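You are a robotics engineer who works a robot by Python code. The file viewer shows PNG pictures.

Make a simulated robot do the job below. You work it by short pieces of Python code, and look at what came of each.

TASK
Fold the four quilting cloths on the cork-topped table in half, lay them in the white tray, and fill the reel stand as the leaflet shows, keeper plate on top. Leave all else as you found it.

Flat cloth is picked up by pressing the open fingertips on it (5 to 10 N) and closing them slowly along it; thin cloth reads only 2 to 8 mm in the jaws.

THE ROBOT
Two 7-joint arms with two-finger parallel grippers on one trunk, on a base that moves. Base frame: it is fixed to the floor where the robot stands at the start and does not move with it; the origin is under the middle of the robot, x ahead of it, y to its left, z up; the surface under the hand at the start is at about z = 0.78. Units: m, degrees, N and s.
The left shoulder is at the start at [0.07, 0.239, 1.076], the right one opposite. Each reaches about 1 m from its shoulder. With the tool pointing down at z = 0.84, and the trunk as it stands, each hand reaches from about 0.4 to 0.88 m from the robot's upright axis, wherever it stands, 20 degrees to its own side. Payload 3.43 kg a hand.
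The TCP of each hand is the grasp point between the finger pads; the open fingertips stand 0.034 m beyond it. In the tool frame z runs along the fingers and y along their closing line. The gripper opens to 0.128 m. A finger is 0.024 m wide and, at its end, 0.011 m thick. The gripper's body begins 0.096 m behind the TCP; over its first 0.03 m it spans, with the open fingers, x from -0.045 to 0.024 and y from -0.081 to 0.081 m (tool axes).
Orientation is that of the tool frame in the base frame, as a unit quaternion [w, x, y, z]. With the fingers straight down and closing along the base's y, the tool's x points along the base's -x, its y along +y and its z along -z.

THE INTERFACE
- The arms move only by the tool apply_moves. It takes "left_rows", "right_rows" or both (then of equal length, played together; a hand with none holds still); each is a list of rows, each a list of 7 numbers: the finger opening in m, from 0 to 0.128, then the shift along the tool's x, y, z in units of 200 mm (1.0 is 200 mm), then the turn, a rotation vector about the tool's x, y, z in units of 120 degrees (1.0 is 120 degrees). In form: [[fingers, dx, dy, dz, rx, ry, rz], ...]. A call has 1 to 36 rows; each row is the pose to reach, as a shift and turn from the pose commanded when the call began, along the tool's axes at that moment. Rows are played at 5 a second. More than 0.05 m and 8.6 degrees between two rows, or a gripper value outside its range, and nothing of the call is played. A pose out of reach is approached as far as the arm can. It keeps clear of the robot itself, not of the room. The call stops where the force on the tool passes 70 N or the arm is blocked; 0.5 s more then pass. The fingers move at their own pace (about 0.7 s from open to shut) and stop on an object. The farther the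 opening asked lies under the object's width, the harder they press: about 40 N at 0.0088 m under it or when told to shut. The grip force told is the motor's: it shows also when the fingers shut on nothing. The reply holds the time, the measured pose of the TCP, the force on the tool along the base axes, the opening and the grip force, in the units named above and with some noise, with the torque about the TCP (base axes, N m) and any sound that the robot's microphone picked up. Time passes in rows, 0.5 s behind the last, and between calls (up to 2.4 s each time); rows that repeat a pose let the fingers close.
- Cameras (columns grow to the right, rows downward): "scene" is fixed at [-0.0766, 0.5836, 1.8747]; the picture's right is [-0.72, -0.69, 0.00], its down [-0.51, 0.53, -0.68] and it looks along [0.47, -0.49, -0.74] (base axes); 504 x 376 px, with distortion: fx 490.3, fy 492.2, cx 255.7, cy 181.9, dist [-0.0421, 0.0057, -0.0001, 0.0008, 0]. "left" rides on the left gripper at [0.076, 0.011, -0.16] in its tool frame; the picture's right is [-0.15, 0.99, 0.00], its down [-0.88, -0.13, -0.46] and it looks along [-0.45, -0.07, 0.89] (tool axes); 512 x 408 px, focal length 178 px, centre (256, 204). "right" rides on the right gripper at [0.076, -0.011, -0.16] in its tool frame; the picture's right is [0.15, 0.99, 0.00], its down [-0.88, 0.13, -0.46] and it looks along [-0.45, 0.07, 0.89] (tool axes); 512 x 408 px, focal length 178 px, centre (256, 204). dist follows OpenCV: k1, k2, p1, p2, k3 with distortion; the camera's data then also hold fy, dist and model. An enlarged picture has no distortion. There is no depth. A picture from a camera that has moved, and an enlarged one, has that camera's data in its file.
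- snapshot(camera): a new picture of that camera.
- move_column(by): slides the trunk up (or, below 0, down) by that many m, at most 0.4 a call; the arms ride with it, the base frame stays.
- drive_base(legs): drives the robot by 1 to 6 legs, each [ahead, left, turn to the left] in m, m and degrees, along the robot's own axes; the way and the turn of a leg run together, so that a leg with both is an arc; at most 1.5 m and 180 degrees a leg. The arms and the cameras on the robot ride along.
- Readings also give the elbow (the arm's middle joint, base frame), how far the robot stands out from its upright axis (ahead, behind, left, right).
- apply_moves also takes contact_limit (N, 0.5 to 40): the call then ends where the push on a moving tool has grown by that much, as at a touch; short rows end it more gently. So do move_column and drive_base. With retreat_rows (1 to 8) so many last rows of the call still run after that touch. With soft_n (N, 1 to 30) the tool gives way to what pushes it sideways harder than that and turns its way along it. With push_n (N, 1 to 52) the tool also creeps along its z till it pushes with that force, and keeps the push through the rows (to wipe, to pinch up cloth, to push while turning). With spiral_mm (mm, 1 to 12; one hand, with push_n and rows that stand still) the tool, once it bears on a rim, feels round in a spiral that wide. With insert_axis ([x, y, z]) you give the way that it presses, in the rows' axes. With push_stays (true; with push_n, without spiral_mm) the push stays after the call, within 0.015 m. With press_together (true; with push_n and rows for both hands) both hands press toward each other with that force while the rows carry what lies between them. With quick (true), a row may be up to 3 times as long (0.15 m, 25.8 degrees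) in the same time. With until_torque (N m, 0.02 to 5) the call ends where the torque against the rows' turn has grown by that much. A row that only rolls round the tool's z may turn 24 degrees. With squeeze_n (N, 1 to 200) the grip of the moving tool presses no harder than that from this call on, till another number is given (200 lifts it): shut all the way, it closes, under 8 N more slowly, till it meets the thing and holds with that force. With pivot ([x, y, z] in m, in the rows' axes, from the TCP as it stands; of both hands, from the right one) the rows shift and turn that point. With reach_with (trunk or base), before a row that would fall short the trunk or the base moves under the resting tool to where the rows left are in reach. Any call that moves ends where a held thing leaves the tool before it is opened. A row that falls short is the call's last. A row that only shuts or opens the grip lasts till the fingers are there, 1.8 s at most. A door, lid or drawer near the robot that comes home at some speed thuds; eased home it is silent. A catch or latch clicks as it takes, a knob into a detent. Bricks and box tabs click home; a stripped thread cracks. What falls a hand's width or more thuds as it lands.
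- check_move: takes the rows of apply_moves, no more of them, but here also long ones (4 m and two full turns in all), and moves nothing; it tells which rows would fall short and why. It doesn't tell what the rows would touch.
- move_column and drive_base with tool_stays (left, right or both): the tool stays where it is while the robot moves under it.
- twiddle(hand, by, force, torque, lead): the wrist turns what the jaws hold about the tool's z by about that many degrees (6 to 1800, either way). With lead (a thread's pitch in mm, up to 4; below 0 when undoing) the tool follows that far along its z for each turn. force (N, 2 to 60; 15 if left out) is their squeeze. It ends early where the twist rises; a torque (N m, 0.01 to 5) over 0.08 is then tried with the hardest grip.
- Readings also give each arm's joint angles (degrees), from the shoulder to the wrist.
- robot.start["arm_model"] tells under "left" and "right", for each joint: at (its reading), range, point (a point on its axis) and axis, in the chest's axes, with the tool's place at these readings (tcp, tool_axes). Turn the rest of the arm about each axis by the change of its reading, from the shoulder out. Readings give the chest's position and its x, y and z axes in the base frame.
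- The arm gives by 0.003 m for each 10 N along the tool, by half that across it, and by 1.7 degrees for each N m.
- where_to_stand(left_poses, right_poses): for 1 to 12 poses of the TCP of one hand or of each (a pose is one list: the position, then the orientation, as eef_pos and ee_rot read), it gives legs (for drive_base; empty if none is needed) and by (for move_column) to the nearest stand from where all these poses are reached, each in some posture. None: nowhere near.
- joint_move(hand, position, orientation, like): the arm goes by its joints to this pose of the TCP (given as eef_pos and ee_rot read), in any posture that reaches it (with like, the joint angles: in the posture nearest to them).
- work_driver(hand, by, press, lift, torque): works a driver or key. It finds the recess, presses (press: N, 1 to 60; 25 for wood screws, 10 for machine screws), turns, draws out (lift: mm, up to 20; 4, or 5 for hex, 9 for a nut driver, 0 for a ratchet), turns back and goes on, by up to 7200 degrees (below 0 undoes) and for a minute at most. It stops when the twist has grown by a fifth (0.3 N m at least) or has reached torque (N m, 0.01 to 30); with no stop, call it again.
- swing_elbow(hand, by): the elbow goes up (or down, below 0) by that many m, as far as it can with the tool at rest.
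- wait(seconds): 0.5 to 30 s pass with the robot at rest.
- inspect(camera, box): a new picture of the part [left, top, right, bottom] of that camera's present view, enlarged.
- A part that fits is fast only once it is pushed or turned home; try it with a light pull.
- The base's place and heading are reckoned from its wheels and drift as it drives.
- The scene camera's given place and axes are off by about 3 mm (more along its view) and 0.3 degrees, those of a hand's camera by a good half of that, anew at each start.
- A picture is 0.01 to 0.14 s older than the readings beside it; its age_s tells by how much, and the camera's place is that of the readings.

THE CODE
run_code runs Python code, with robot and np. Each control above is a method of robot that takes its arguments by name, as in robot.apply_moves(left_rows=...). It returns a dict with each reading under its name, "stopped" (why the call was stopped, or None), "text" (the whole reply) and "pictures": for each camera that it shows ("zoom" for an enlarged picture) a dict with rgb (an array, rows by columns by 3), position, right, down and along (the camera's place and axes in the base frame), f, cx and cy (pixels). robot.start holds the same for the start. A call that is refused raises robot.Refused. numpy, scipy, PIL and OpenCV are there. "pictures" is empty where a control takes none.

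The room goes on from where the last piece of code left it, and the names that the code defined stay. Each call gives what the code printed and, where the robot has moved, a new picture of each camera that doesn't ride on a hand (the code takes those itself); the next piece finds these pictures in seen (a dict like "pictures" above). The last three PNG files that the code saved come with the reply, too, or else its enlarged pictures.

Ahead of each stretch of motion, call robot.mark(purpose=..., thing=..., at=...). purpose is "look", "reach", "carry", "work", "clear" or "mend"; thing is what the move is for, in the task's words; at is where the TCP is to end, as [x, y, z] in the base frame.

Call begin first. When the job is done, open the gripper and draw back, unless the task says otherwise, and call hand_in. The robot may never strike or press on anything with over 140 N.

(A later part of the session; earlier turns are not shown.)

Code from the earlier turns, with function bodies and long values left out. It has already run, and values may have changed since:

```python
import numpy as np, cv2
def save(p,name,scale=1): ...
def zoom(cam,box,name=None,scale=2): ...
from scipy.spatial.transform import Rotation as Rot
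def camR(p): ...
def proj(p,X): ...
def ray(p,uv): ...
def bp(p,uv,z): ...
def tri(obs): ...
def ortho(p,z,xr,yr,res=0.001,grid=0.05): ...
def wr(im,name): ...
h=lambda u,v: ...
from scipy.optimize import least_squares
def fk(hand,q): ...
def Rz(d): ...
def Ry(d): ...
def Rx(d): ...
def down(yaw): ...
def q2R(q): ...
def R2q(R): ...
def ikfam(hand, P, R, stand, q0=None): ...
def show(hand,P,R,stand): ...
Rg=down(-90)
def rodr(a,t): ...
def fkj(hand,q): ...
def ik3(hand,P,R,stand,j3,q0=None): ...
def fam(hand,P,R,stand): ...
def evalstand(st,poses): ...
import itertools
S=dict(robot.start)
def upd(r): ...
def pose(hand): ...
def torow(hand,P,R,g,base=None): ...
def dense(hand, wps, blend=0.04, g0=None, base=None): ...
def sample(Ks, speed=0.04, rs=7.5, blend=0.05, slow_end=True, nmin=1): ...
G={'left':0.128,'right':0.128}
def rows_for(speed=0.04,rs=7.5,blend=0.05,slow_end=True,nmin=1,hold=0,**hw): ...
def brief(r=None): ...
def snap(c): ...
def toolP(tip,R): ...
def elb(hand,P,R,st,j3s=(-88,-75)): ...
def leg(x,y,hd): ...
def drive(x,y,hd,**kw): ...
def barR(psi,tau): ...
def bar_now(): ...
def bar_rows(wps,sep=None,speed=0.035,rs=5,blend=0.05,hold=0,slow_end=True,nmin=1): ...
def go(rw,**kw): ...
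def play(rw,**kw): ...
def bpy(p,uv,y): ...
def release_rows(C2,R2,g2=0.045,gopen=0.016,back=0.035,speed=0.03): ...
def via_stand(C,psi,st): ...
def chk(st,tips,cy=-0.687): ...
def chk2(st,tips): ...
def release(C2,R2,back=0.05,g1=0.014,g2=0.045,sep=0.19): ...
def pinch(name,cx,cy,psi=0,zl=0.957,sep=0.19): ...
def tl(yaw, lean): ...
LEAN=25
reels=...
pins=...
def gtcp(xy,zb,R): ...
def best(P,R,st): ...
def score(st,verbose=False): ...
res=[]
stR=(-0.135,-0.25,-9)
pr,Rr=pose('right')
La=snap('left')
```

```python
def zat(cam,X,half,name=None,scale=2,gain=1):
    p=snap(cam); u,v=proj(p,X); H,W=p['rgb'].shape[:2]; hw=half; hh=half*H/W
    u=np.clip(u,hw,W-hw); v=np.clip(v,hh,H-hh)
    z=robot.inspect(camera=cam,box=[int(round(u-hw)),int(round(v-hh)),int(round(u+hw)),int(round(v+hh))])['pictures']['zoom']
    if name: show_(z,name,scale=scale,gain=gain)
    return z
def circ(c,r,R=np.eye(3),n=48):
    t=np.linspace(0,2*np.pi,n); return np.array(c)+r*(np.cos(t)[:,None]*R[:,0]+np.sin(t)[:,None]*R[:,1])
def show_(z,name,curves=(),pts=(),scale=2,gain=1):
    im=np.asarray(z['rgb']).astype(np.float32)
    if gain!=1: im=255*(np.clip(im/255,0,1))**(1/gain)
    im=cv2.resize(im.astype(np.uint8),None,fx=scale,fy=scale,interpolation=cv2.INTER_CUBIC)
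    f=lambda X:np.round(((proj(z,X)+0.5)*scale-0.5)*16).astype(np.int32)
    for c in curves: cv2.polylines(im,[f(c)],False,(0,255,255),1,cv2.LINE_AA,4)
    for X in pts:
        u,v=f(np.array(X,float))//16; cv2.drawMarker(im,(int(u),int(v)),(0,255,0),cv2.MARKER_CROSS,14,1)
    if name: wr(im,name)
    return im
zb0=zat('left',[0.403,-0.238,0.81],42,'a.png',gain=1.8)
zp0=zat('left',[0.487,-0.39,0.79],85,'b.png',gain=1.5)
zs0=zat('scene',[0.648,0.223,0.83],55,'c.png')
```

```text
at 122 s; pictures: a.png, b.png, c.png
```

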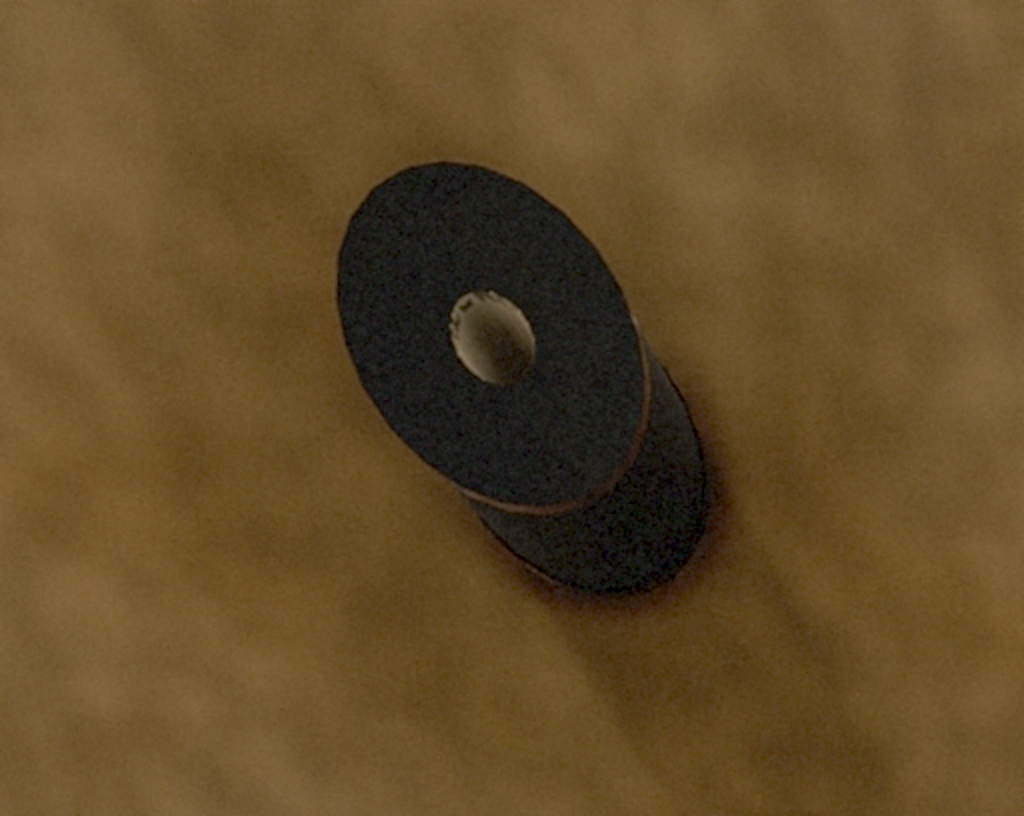

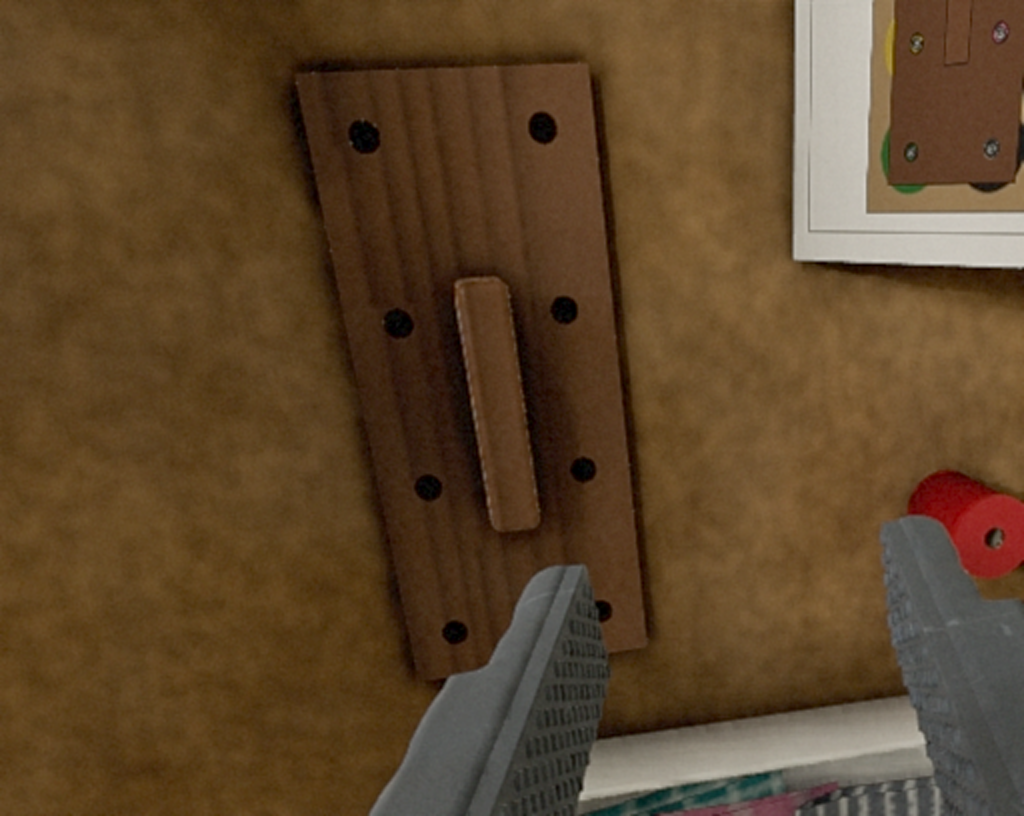

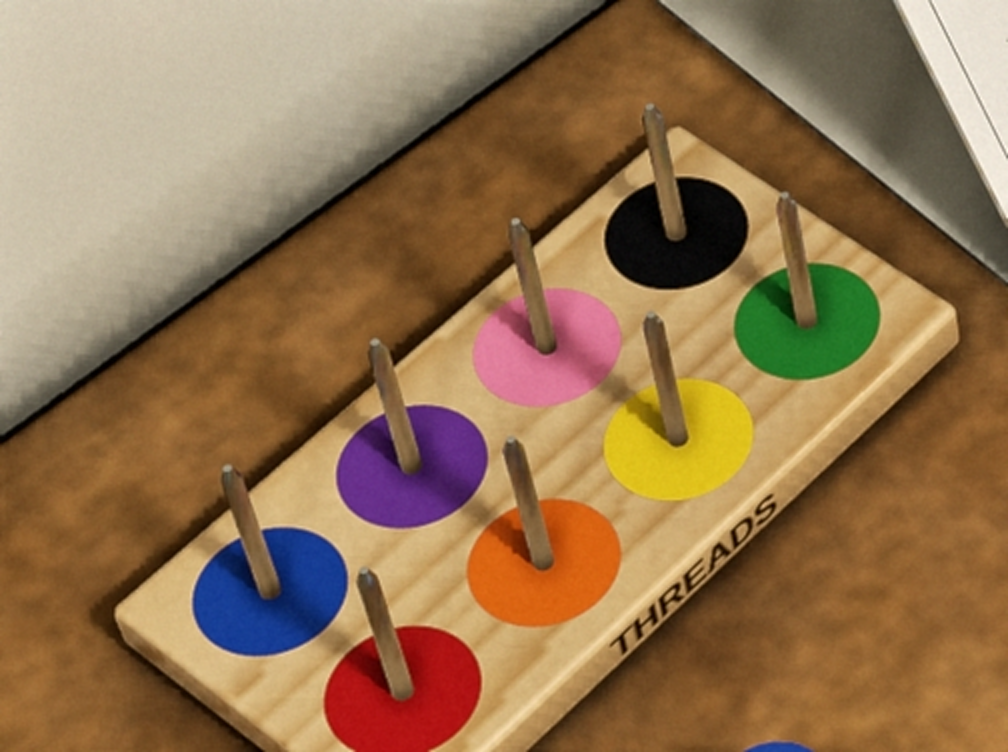

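```python
PH=[(364,137),(398,324),(428,487),(455,632),(542,127),(565,310),(583,469)]
ph=np.array([bp(zp0,h(*uv),0.786) for uv in PH]); print(ph.round(4), np.linalg.norm(np.diff(ph[:4],axis=0),axis=1).round(4), np.linalg.norm(ph[:3]-ph[4:],axis=1).round(4))
names=['black','pink','purple','blue','green','yellow','orange','red']
IJ={n:(0.5 if i<4 else -0.5,(i%4)-1.5) for i,n in enumerate(names)}
def pinxy(par,n):
    cx,cy,yaw,pitch=par[:4]; i,j=IJ[n]; return (np.array([cx,cy,0])+Rz(yaw)@np.array([i*pitch,j*pitch,0]))[:2]
tipS=dict(zip(names,[(650,107),(515,222),(375,343),(228,468),(785,196),(652,316),(511,441),(365,572)]))
discS=dict(zip(names,[(676,232),(547,347),(412,466),(270,591),(807,321),(678,439),(544,562),(403,691)]))
def f(x):
    r=[]
    for n in names:
        xy=pinxy(x,n); r+=list(proj(zs0,[*xy,0.798])-h(*discS[n]))+list(proj(zs0,[*xy,0.798+x[4]])-h(*tipS[n]))
    return np.array(r)
s=least_squares(f,[0.648,0.223,6,0.056,0.07]); print(s.x.round(4),np.abs(s.fun).max())
kb=bp(zb0,h(493,338),0.83); print('black top',kb.round(4))
Rk=tl(-20,LEAN)
Pg=gtcp(kb[:2],0.78,Rk)
robot.mark(purpose='reach',thing='black reel',at=Pg.tolist())
go(rows_for(left=[(Pg-0.075*Rk[:,2],Rk,0.055)],speed=0.04)); brief()
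zb1=zat('left',kb-[0,0,0.02],42,'a.png',gain=1.8); L=snap('left'); save(L,'b.png',2)
```

```text
[[ 0.4505 -0.3074  0.786 ]
 [ 0.4534 -0.362   0.786 ]
 [ 0.4564 -0.4165  0.786 ]
 [ 0.4596 -0.4715  0.786 ]
 [ 0.5051 -0.3039  0.786 ]
 [ 0.5085 -0.359   0.786 ]
 [ 0.5112 -0.4135  0.786 ]] [0.0548 0.0546 0.0551] [0.0547 0.0552 0.0548]
[0.6414 0.2209 6.0449 0.0548 0.0601] 0.604286527662083
black top [ 0.4053 -0.2365  0.83  ]
left [0.3666, -0.2225, 0.8965] F [1.9, -0.8, -0.2] w 0.0552 gf 0.1 elb [0.298, 0.15, 1.102] q [53, 36, -85, 129, 31, -90, 79]
right [0.528, -0.7199, 1.0176] F [-1.9, 0.2, 0.9] w 0.055 gf 0.1 elb [0.15, -0.836, 1.248] q [75, 48, -77, 86, -109, 79, -52]
base [-0.1343, -0.2494, -9.1] chest [-0.1304, -0.2512, 1.3198] out [0.78, 0.3, 0.53, 0.62] t 124.3 stopped None
at 124 s; pictures: scene, a.png, b.png
```

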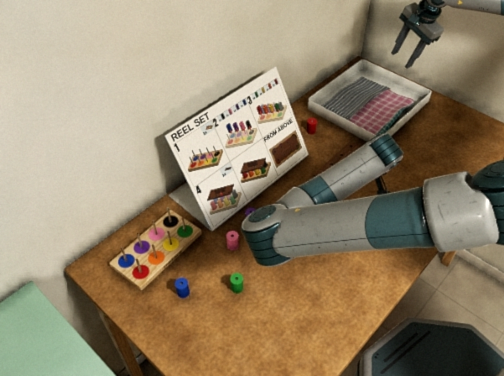

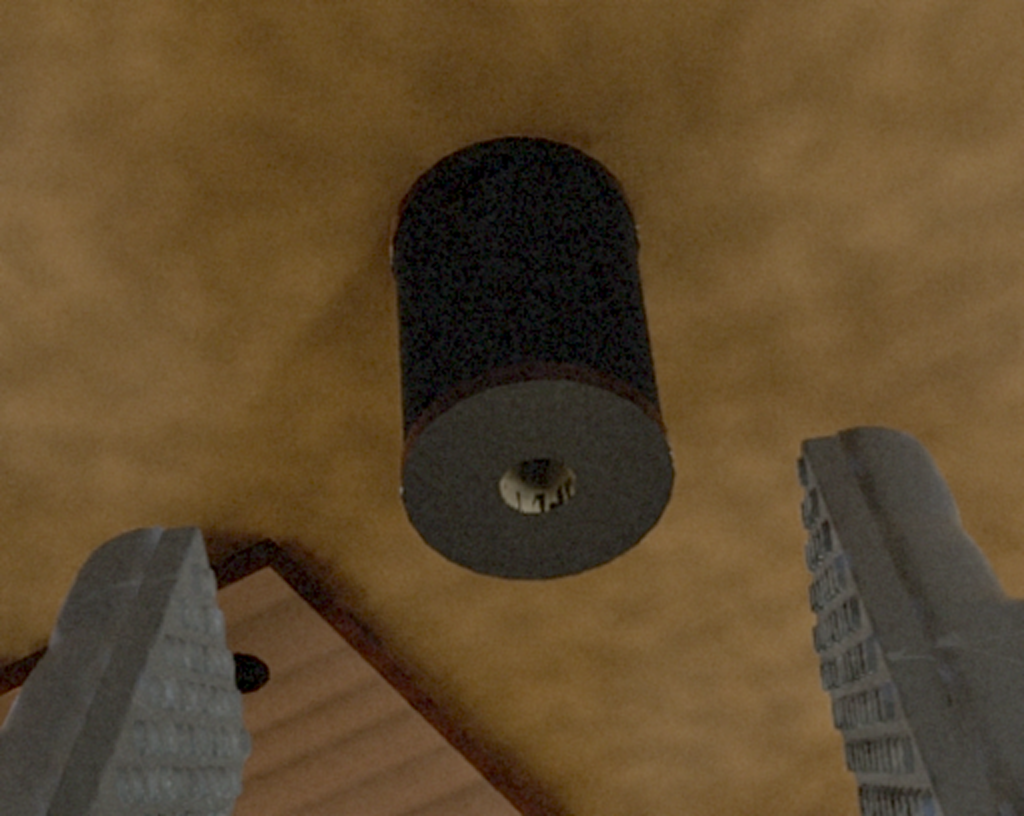

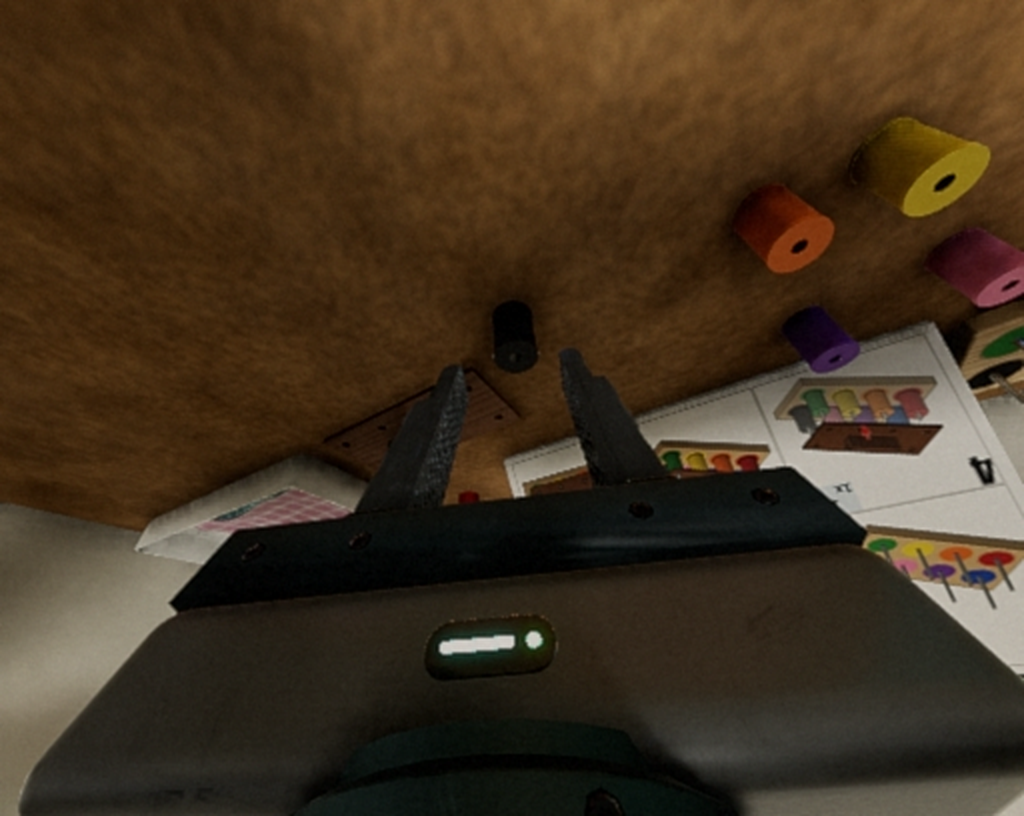

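```python
X,e=tri([(zb0,h(493,338)),(zb1,h(537,485))]); print(X.round(4),e)
# fit centre, top z, height, radius to silhouette extremes
def ext(z,c,r,k):
    uv=(proj(z,circ(c,r,n=200))+0.5)*2-0.5
    return {'l':uv[:,0].min(),'r':uv[:,0].max(),'t':uv[:,1].min(),'b':uv[:,1].max()}[k]
def f(x):
    T=x[:3];B=np.array([x[0],x[1],x[2]-x[3]]);r=x[4]
    return [ext(zb0,T,r,'l')-336,ext(zb0,T,r,'t')-162,ext(zb0,B,r,'r')-706,ext(zb0,B,r,'b')-596,
            ext(zb1,T,r,'l')-402,ext(zb1,T,r,'r')-674,ext(zb1,T,r,'b')-579,ext(zb1,T,r,'t')-380,ext(zb1,B,r,'t')-137,ext(zb1,B,r,'l')-393,ext(zb1,B,r,'r')-637,
            *((proj(zb0,T)-h(493,338))*2),*((proj(zb1,T)-h(537,485))*2)]
s=least_squares(f,[*X,0.05,0.015],x_scale=0.001); print(s.x.round(4),np.round(s.fun,1))
def f1(x): return np.array(f(x))[[4,5,6,7,8,9,10,13,14]]
s1=least_squares(lambda y:f1([y[0],y[1],y[2],y[3],0.015]),[*X,0.05],x_scale=0.001); print('r=15',s1.x.round(4),np.round(s1.fun,1))
s1=least_squares(lambda y:f1([y[0],y[1],0.78+y[2],y[2],y[3]]),[X[0],X[1],0.05,0.015],x_scale=0.001); print('table .78',s1.x.round(4),np.round(s1.fun,1))
print(pose('left'),S['left_ee_rot'])
p,R_=pose('left'); print('cam in tool',R_.T@(zb1['position']-p),(camR(zb1)@R_).round(4))
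```

```text
[ 0.4048 -0.2346  0.8252] [0.0008, 0.0008]
[ 0.405  -0.2344  0.825   0.0448  0.0158] [ 5.4 -7.7  5.6 -7.3 -5.2 -6.6 -1.  -0.3 -0.  -6.1 -6.2  4.4 -7.4 -4.7
 -1.3]
r=15 [ 0.3969 -0.2302  0.8347  0.0426] [ 0.3 -0.2  0.1  0.2  0.1 -1.2 -0.4  1.3 -0.5]
table .78 [ 0.4055 -0.2339  0.0449  0.0158] [ 0.3 -0.2  0.1  0.2  0.1 -1.2 -0.4  1.3 -0.5]
(array([ 0.3666, -0.2225,  0.8965]), array([[-8.52873733e-01,  3.38856424e-01,  3.97218729e-01],
       [ 3.07345218e-01,  9.40838020e-01, -1.42698065e-01],
       [-4.22072639e-01,  3.79845783e-04, -9.06561936e-01]])) [0.213, 0.168, 0.962, -0.037]
cam in tool [ 0.07658387  0.01191929 -0.15941484] [[-1.464e-01  9.892e-01  9.000e-04]
 [-8.803e-01 -1.297e-01 -4.566e-01]
 [-4.515e-01 -6.770e-02  8.897e-01]]
at 124 s; pictures: none, as the robot has not moved
```

```python
p,R_=pose('left')
for y in (-0.0276,0.0276): print(((proj(zb1,p+R_@np.array([0.012,y,0.034]))+0.5)*2-0.5).round(0))
RR=0.016;RH=0.045;H0=0.026
def gtcp(xy,zb,R): return np.array([xy[0],xy[1],zb+H0])-0.022*R[:,2]
Pg=gtcp([0.4053,-0.2342],0.78,Rk)
go(rows_for(left=[(Pg,Rk,0.05)],speed=0.025)); brief()
zb2=zat('left',[0.405,-0.234,0.805],42,'a.png',gain=1.8); P2=pose('left')
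play(dict(left_rows=[[0,0,0,0,0,0,0]]*2),squeeze_n=20); brief()
zb3=zat('left',[0.405,-0.234,0.805],42,'b.png',gain=1.8); P3=pose('left')
```

```text
[199. 512.]
[785. 429.]
left [0.3961, -0.2308, 0.8251] F [2.3, -0.3, -0.1] w 0.0523 gf 0.1 elb [0.286, 0.141, 1.079] q [50, 34, -88, 117, 26, -80, 75]
right [0.5279, -0.7198, 1.0176] F [-2.2, 0.6, 0.7] w 0.055 gf 0.0 elb [0.149, -0.836, 1.248] q [75, 48, -77, 86, -109, 79, -52]
base [-0.1343, -0.2494, -9.1] chest [-0.1304, -0.2512, 1.3201] out [0.78, 0.3, 0.52, 0.62] t 125.8 stopped None
left [0.3965, -0.2308, 0.8253] F [2.0, -0.3, -0.3] w 0.0293 gf 19.3 elb [0.286, 0.141, 1.08] q [50, 34, -88, 117, 27, -80, 75]
right [0.5279, -0.7198, 1.0176] F [-2.2, -0.5, 0.3] w 0.055 gf 0.0 elb [0.15, -0.836, 1.248] q [75, 48, -77, 86, -109, 79, -52]
base [-0.1343, -0.2494, -9.1] chest [-0.1304, -0.2513, 1.3201] out [0.78, 0.3, 0.52, 0.62] t 127.3 stopped None
at 127 s; pictures: scene, a.png, b.png
```

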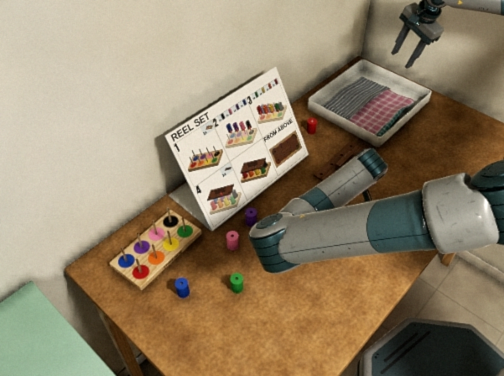

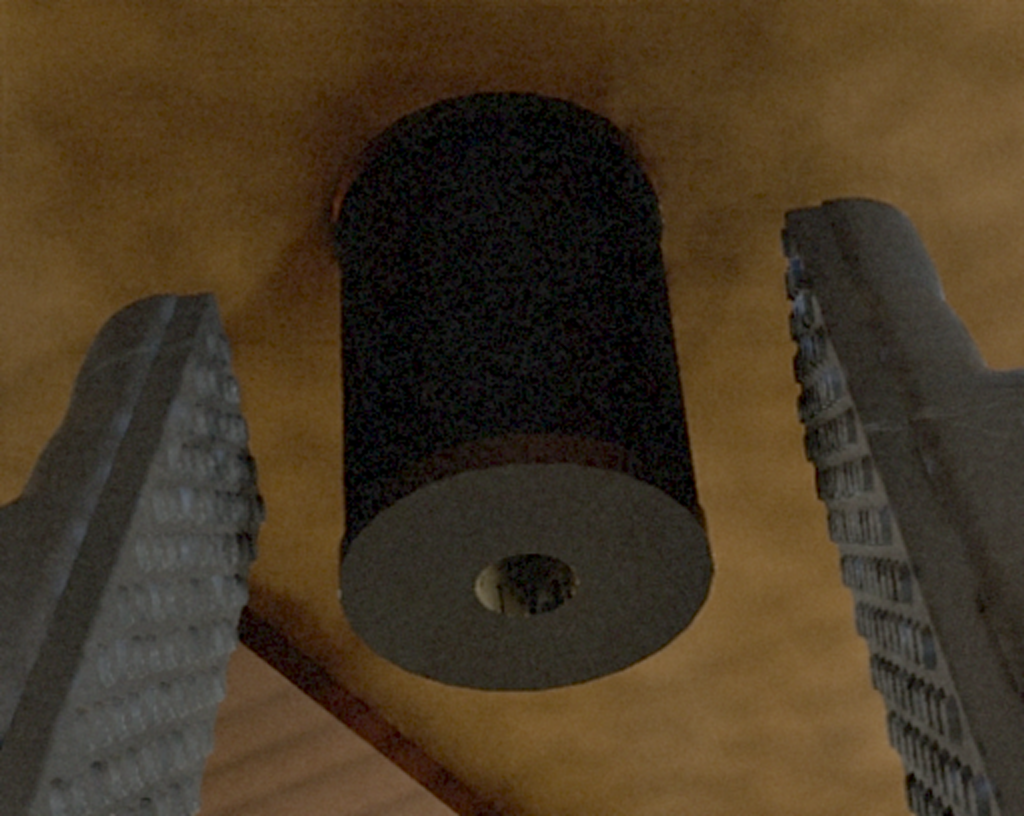

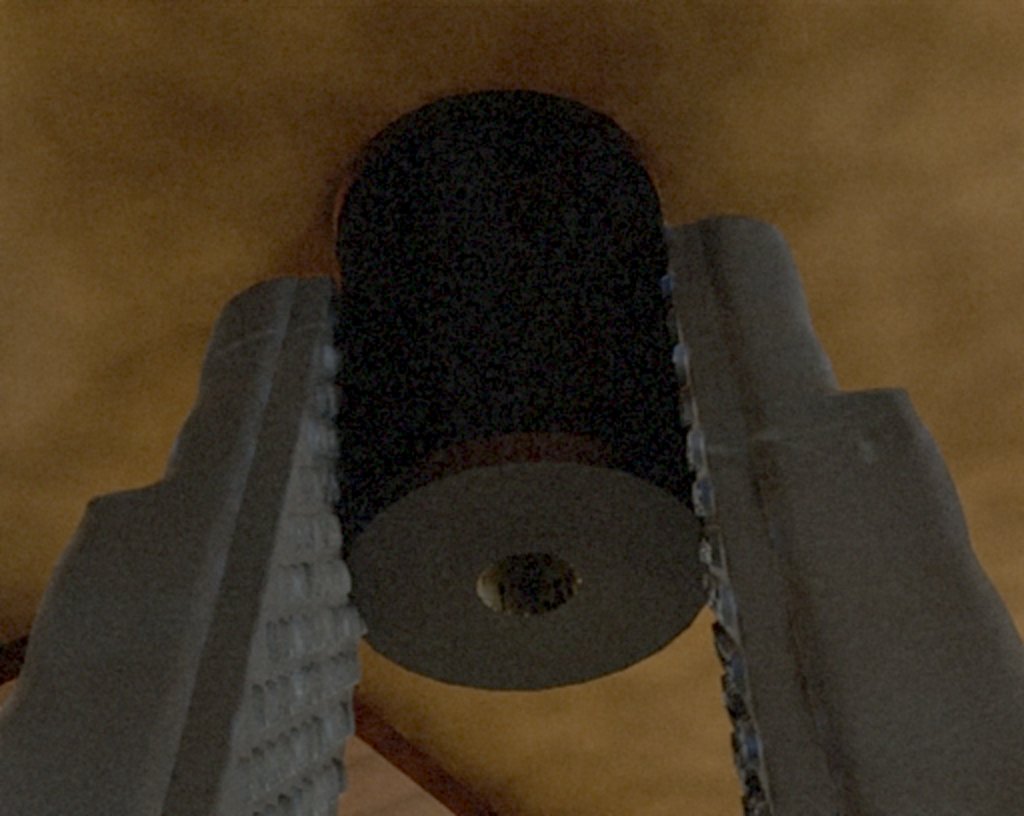

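```python
def fitreel(z,hole,l=None,r=None,t=None,b=None,bt=None,z0=0.825):
    X0=bp(z,h(*hole),z0)
    def f(x):
        T=x; B=x-[0,0,RH]; o=list((proj(z,T)-h(*hole))*2)
        for k,v in(('l',l),('r',r),('t',t),('b',b)):
            if v is not None: o.append(ext(z,T,RR,k)-v)
        if bt is not None: o.append(ext(z,B,RR,'t')-bt)
        return o
    s=least_squares(f,X0,x_scale=0.001); return s.x,np.round(s.fun,1)
print(fitreel(zb1,(537,485),402,674,380,579,137))
print(fitreel(zb2,(526,584),340,714,463,690,92))
print(fitreel(zb3,(529,583),None,None,462,690,90))
print(tri([(zb1,h(537,485)),(zb2,h(526,584))]), bp(zb2,h(526,584),0.825), bp(zb3,h(529,583),0.825))
T3=bp(zb3,h(529,583),0.825)
inh=P3[1].T@(T3-[0,0,RH]-P3[0]); axh=P3[1].T@np.array([0,0,1.]); print('bottom centre in tool',inh.round(4),axh.round(4))
def tcp_for(B,R): return np.array(B)-R@inh
Rp=tl(-10,LEAN)
pin0=np.array([*pinxy([0.646,0.2225,6.0,0.055],'black'),0.858]); print(pin0)
robot.mark(purpose='carry',thing='black reel onto its pin',at=tcp_for(pin0-[0,0,0.06],Rp).tolist())
p,R_=pose('left')
go(rows_for(left=[(p+[0,0,0.075],None,0),(tcp_for([0.55,0.11,0.89],Rp),Rp,0),(tcp_for(pin0+[-0.005,0,0.028],Rp),Rp,0)],speed=0.038,blend=0.05)); brief()
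L=snap('left'); save(L,'b.png',2); zh=zat('left',pin0+[-0.02,0.06,-0.03],100,'a.png',gain=1.3); Ph=pose('left')
```

```text
(array([ 0.40644495, -0.23434086,  0.82385196]), array([ 0.8, -0.5, -0.8, -0.1, -0.3,  0.4,  0.5]))
(array([ 0.40584378, -0.23421954,  0.82462974]), array([ 1. ,  0. , -0.6, -0.4, -1. ,  0.6,  0.5]))
(array([ 0.40574533, -0.23377845,  0.82519405]), array([-0. ,  0.4, -1.9,  1. ,  0.8]))
(array([ 0.40554494, -0.2341313 ,  0.82485715]), [0.0, 0.0]) [ 0.40535321 -0.23407862  0.825     ] [ 0.4059096  -0.23387403  0.825     ]
bottom centre in tool [0.0101 0.0005 0.0453] [-0.4211 -0.0025 -0.907 ]
[0.68197295 0.14332648 0.858     ]
left [0.6673, 0.1456, 0.9317] F [1.7, -1.0, 0.0] w 0.0293 gf 18.6 elb [0.255, 0.282, 1.22] q [65, 58, -77, 76, 70, -55, 20]
right [0.528, -0.7189, 1.0181] F [-1.9, -0.3, 0.9] w 0.055 gf 0.0 elb [0.149, -0.836, 1.249] q [75, 48, -77, 86, -109, 79, -52]
base [-0.1343, -0.2494, -9.1] chest [-0.1299, -0.2498, 1.3201] out [0.78, 0.3, 0.66, 0.61] t 131.5 stopped None
at 132 s; pictures: scene, b.png, a.png
```

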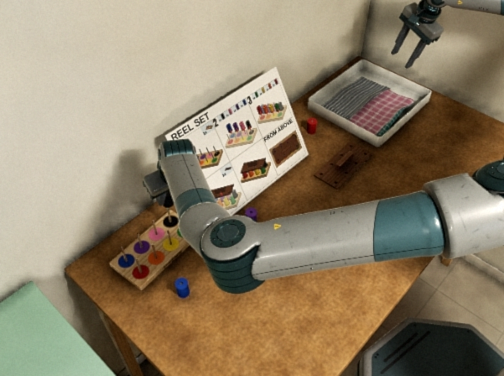

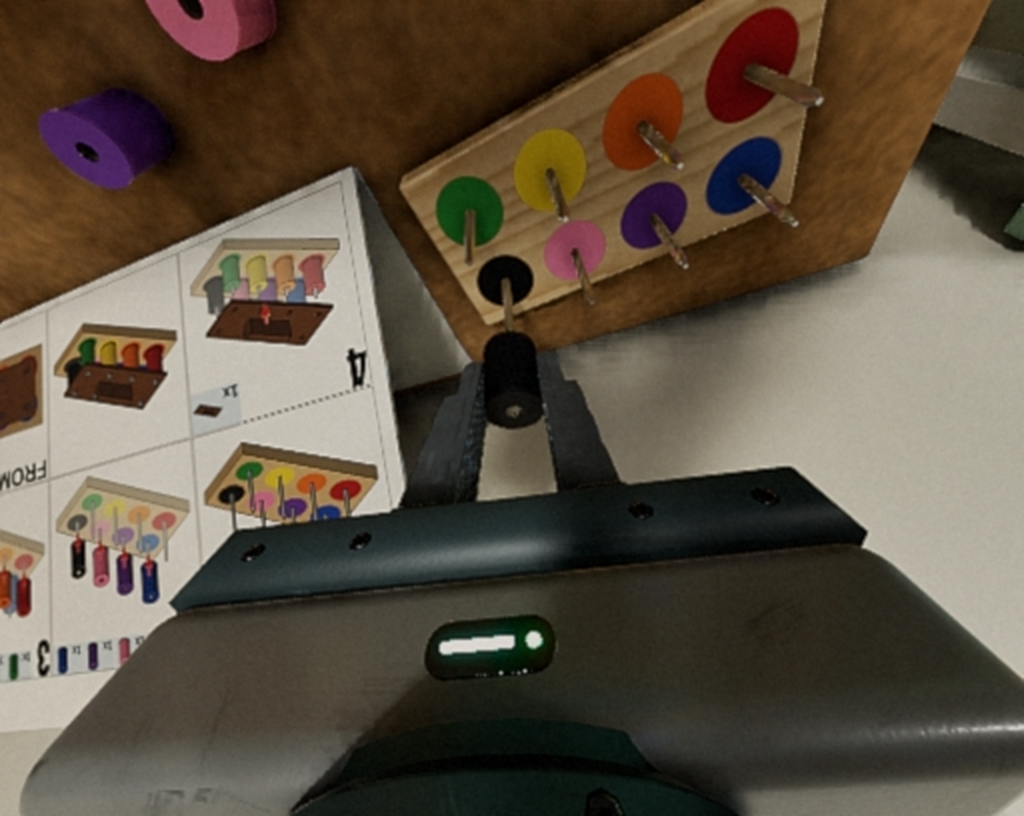

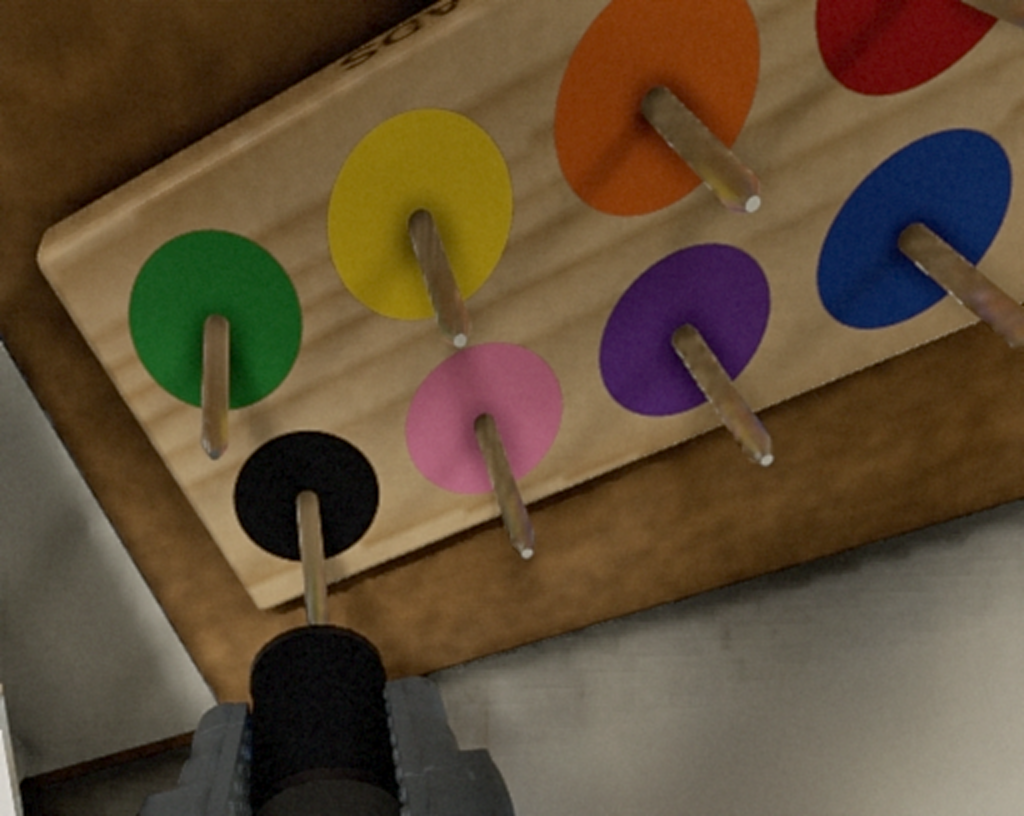

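```python
tips1=dict(green=(214,454),yellow=(460,340),orange=(753,203),pink=(527,552),purple=(767,459))
discs1=dict(green=dict(l=130,r=302,t=229),black=dict(l=234,r=379,t=431),yellow=dict(l=328,r=513,t=108),pink=dict(l=405,r=564),purple=dict(l=599,r=770,t=243,b=416),blue=dict(l=817,r=1012,t=128,b=328),orange=dict(l=554,r=760,b=215))
def fstand(x,z,tips,discs):
    par=[x[0],x[1],x[2],0.055]; o=[]
    for n,uv in tips.items(): o+=list((proj(z,[*pinxy(par,n),x[3]+x[4]])-h(*uv))*2)
    for n,d in discs.items():
        for k,v in d.items(): o.append(ext(z,[*pinxy(par,n),x[3]],x[5],k)-v)
    return np.array(o)
s=least_squares(fstand,[0.646,0.2225,6,0.798,0.06,0.021],args=(zh,tips1,discs1),x_scale=[1e-3,1e-3,1,1e-3,1e-3,1e-3]); ST=s.x; print(ST.round(4),np.round(s.fun,1))
J=s.jac; print('sd',np.sqrt(np.diag(np.linalg.inv(J.T@J))).round(5))
def pin(n): return np.array([*pinxy([ST[0],ST[1],ST[2],0.055],n),ST[3]+ST[4]])
print(pin('black'))
p,R_=pose('left'); B=p+R_@inh; ax=R_@axh; print('reel bottom',B.round(4),ax.round(4))
zh2=zat('left',B+[0,0,0.005],45)
A=Rot.align_vectors([ax],[[0,0,1]])[0].as_matrix()
show_(zh2,'a.png',[circ(B,RR,A),circ(B+ax*RH,RR,A),circ(B+ax*RH,0.0045,A),circ(pin('black')-[0,0,0.06],ST[5]),np.array([pin('black'),pin('black')-[0,0,0.06]])],[pin('black')],gain=1.8)
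zat('scene',pin('black')+[0,0,0.02],42,'b.png',gain=1.3);
```

```text
[0.6491 0.2225 6.3787 0.8005 0.0605 0.0219] [ 0.1  0.5 -0.4 -0.2 -0.7  0.2 -0.1  0.4 -0.5  0.2 -1.2  0.7  0.1 -0.6
  1.1 -1.4  0.  -0.2  0.2  1.4 -1.7  0.7  0.9 -0.3 -0.7 -0.1  0.1  0.1
  0.2  1.1 -0.   0.1]
sd [1.200e-04 6.000e-05 5.475e-02 2.500e-04 2.400e-04 6.000e-05]
[0.68559633 0.14359677 0.86102357]
reel bottom [0.6773 0.1444 0.8864] [-0.0051 -0.0035  1.    ]
at 132 s; pictures: a.png, b.png
```

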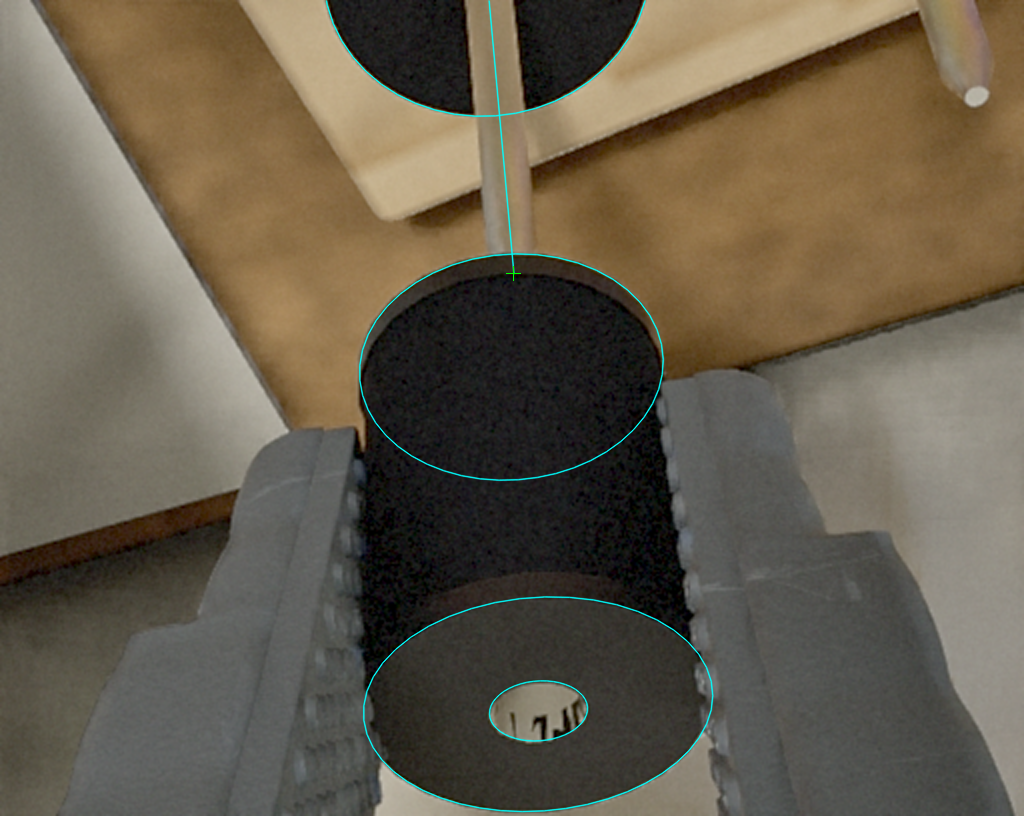

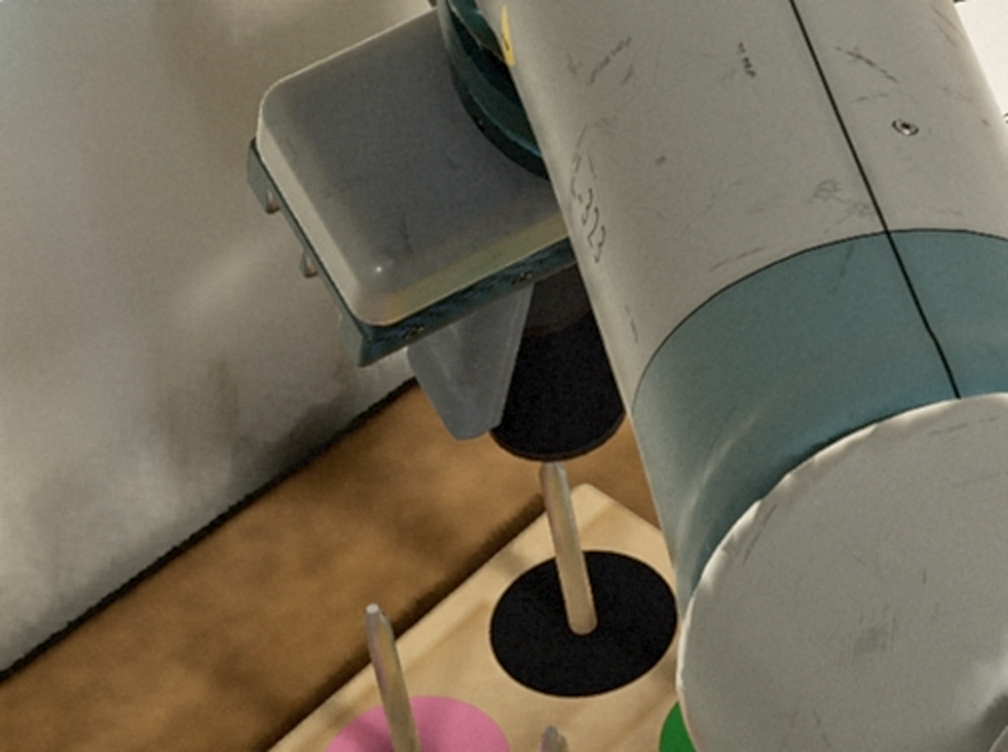

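```python
def upright(R):   # turn the tool so the held reel's axis is vertical
    return Rot.align_vectors([[0,0,1]],[R@axh])[0].as_matrix()@R
def reel_now():
    p,R_=pose('left'); return p+R_@inh,R_@axh
def insert(n):
    T=pin(n); R_=upright(pose('left')[1])
    go(rows_for(left=[(tcp_for(T+[0,0,0.008],R_),R_,0)],speed=0.015,nmin=3))
    B,ax=reel_now(); print('over',(B-T).round(4),ax.round(3))
    r=play(rows_for(left=[(tcp_for(T+[0,0,0.004],R_),R_,0),(tcp_for([T[0],T[1],ST[3]+0.0005],R_),R_,0)],speed=0.008,blend=0.001),contact_limit=5)
    B,ax=reel_now(); print('down',(B-T).round(4),'above base',round(B[2]-ST[3],4),ax.round(3),S['left_wrist_force'],S['stopped'],S['clock'])
    return B[2]-ST[3]
def overlay(n,name='a.png',half=45,gain=1.6):
    B,ax=reel_now(); z=zat('left',B+[0,0,0.02],half); A=Rot.align_vectors([ax],[[0,0,1]])[0].as_matrix()
    show_(z,name,[circ(B,RR,A),circ(B+ax*RH,RR,A),circ(B+ax*RH,0.0045,A),circ(pin(n)-[0,0,ST[4]],ST[5])],[pin(m) for m in names],gain=gain); return z
insert('black'); overlay('black'); zat('scene',pin('black')-[0,0,0.02],42,'b.png',gain=1.3);
```

```text
over [-0.0011 -0.      0.0081] [0.002 0.006 1.   ]
down [ 0.0006 -0.0005 -0.0605] above base 0.0 [-0.003 -0.001  1.   ] [-0.4, -0.3, -0.8] None 136.6
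at 137 s; pictures: scene, a.png, b.png
```

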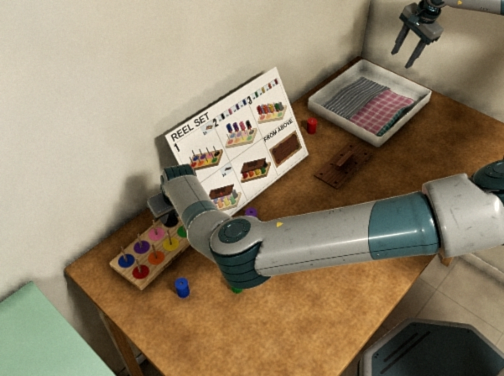

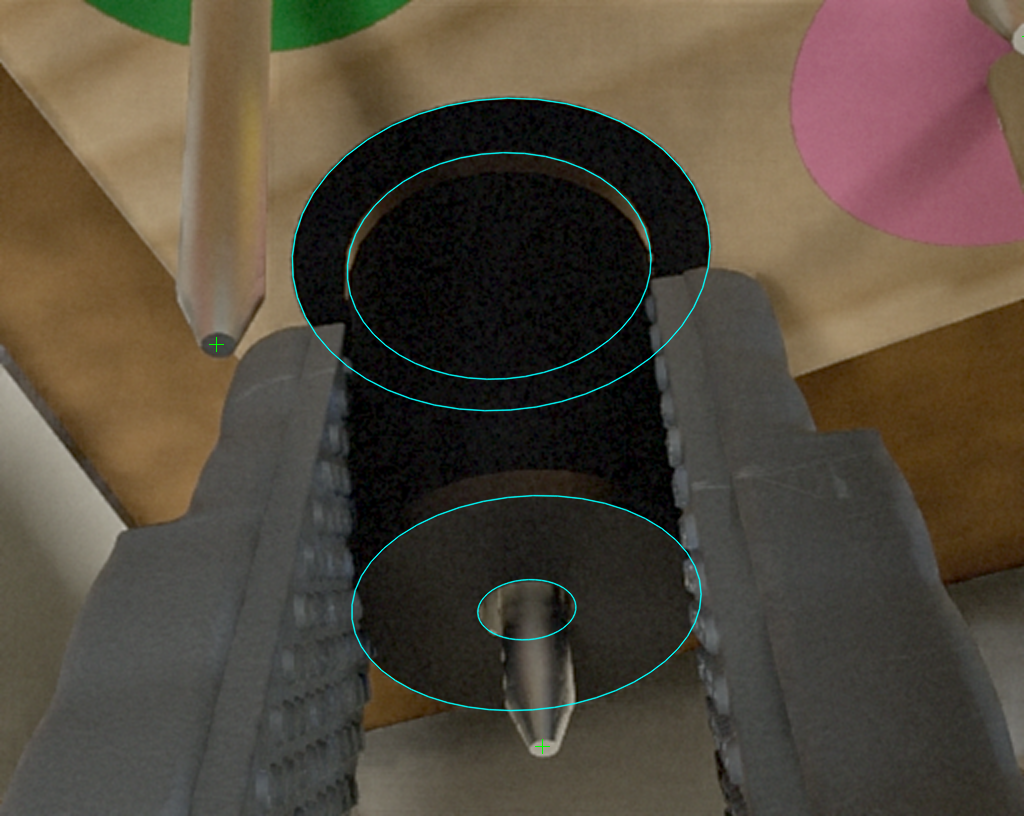

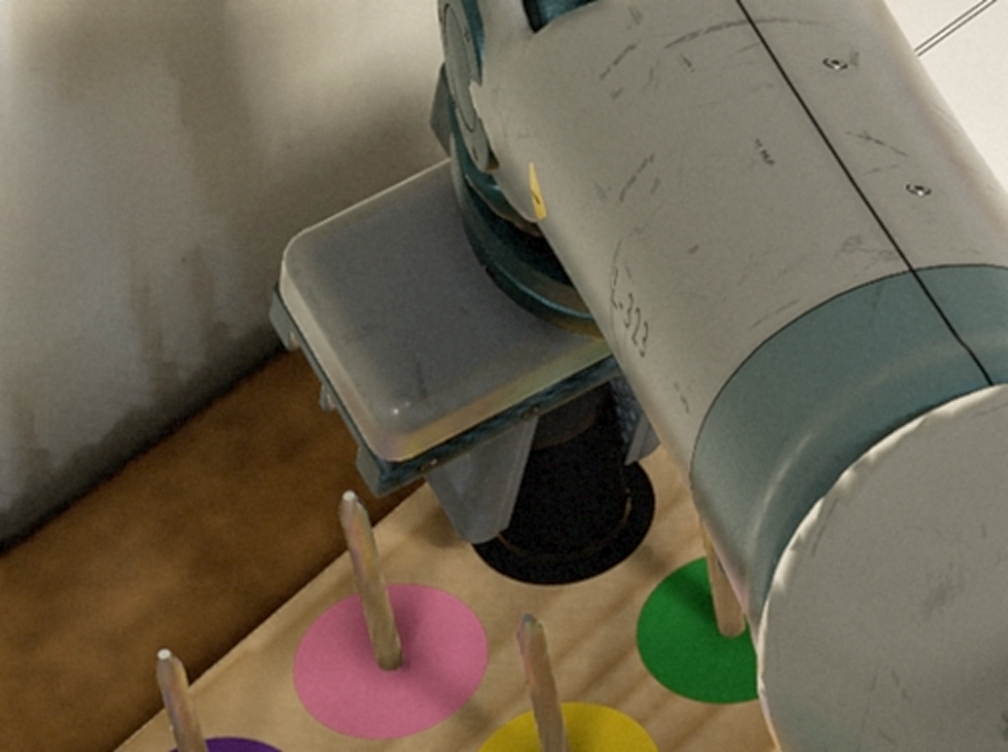

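```python
from scipy import ndimage as ndi
def patch(z,X,half=0.02,res=0.0002,A=np.eye(3)):
    g=np.arange(-half,half+1e-9,res); a,b=np.meshgrid(g,g,indexing='ij')
    W=np.array(X)+a[...,None]*A[:,0]+b[...,None]*A[:,1]
    uv=proj(z,W).astype(np.float32)
    return cv2.remap(np.asarray(z['rgb']).astype(np.float32),uv[...,0],uv[...,1],cv2.INTER_LINEAR),a,b
def findhole(z,X,A=np.eye(3)):
    X=np.array(X,float)
    for it in range(3):
        im,a,b=patch(z,X,A=A); im=cv2.GaussianBlur(im,(0,0),1.5); r=np.hypot(a,b)
        face=np.median(im[(r>0.006)&(r<0.0115)],axis=0); d=np.linalg.norm(im-face,axis=-1)
        m=np.clip(d/(0.3*np.linalg.norm(face)),0,1).astype(np.float32)
        k=((r<0.0045)*1.0/ (r<0.0045).sum()-((r>0.0047)&(r<0.008))*1.0/((r>0.0047)&(r<0.008)).sum()).astype(np.float32)[55:-55,55:-55]
        sc_=cv2.filter2D(m,-1,k); sc_[r>0.009]=-9
        i=np.unravel_index(sc_.argmax(),sc_.shape); X=X+a[i]*A[:,0]+b[i]*A[:,1]
    return X,float(sc_[i])
def look_reel(n,name=None):
    X=np.array([*reels[n],0.825]); p=snap('left'); u,v=proj(p,X)
    if not(12<u<500 and 12<v<235): return None
    z=zat('left',X,42); X2,q=findhole(z,X)
    if name: show_(z,name,[circ(X2,RR),circ(X2,0.0045),circ(X2-[0,0,RH],RR)],gain=1.3)
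    print(n,X2.round(4),round(q,2),(int(u),int(v))); return X2,q
def letgo(via=(),g=0.042,up=0.068):
    p,R_=pose('left'); G['left']=g
    rw=rows_for(left=[(p+[0,0,up],None,g)]+list(via),speed=0.035,blend=0.012)
    rw['left_rows']=[[g,0,0,0,0,0,0]]+rw['left_rows']; return go(rw)
Rq=tl(0,LEAN)
robot.mark(purpose='reach',thing='pink reel',at=gtcp(reels['pink'],0.78,Rq).tolist())
letgo([(gtcp(reels['pink'],0.78,Rq)+[-0.01,0.005,0.085],Rq,0.055)]); brief()
for n,nm in (('pink','a.png'),('purple','b.png'),('blue',None),('green',None),('yellow',None),('orange',None)):
    o=look_reel(n,nm)
    if o and o[1]>0.5: reels[n]=tuple(o[0][:2])
save(snap('left'),'c.png',2)
```

```text
left [0.4905, 0.0726, 0.9119] F [0.2, -0.9, 0.0] w 0.0542 gf 0.2 elb [0.188, 0.332, 1.218] q [55, 68, -79, 116, 45, -64, 66]
right [0.5282, -0.7189, 1.018] F [-2.2, 0.0, -0.2] w 0.055 gf 0.0 elb [0.15, -0.836, 1.248] q [75, 48, -77, 86, -109, 79, -52]
base [-0.1343, -0.2494, -9.1] chest [-0.1306, -0.2499, 1.3199] out [0.78, 0.3, 0.7, 0.61] t 139.3 stopped None
pink [0.5128 0.0696 0.825 ] 0.9 (250, 160)
purple [ 0.5336 -0.0226  0.825 ] 0.91 (192, 181)
blue [0.499  0.2576 0.825 ] 0.93 (400, 129)
green [0.4108 0.1532 0.825 ] 0.83 (325, 55)
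yellow [0.409  0.0038 0.825 ] 0.94 (165, 85)
orange [ 0.4112 -0.0586  0.825 ] 0.94 (106, 99)
at 139 s; pictures: scene, a.png, b.png, c.png
```

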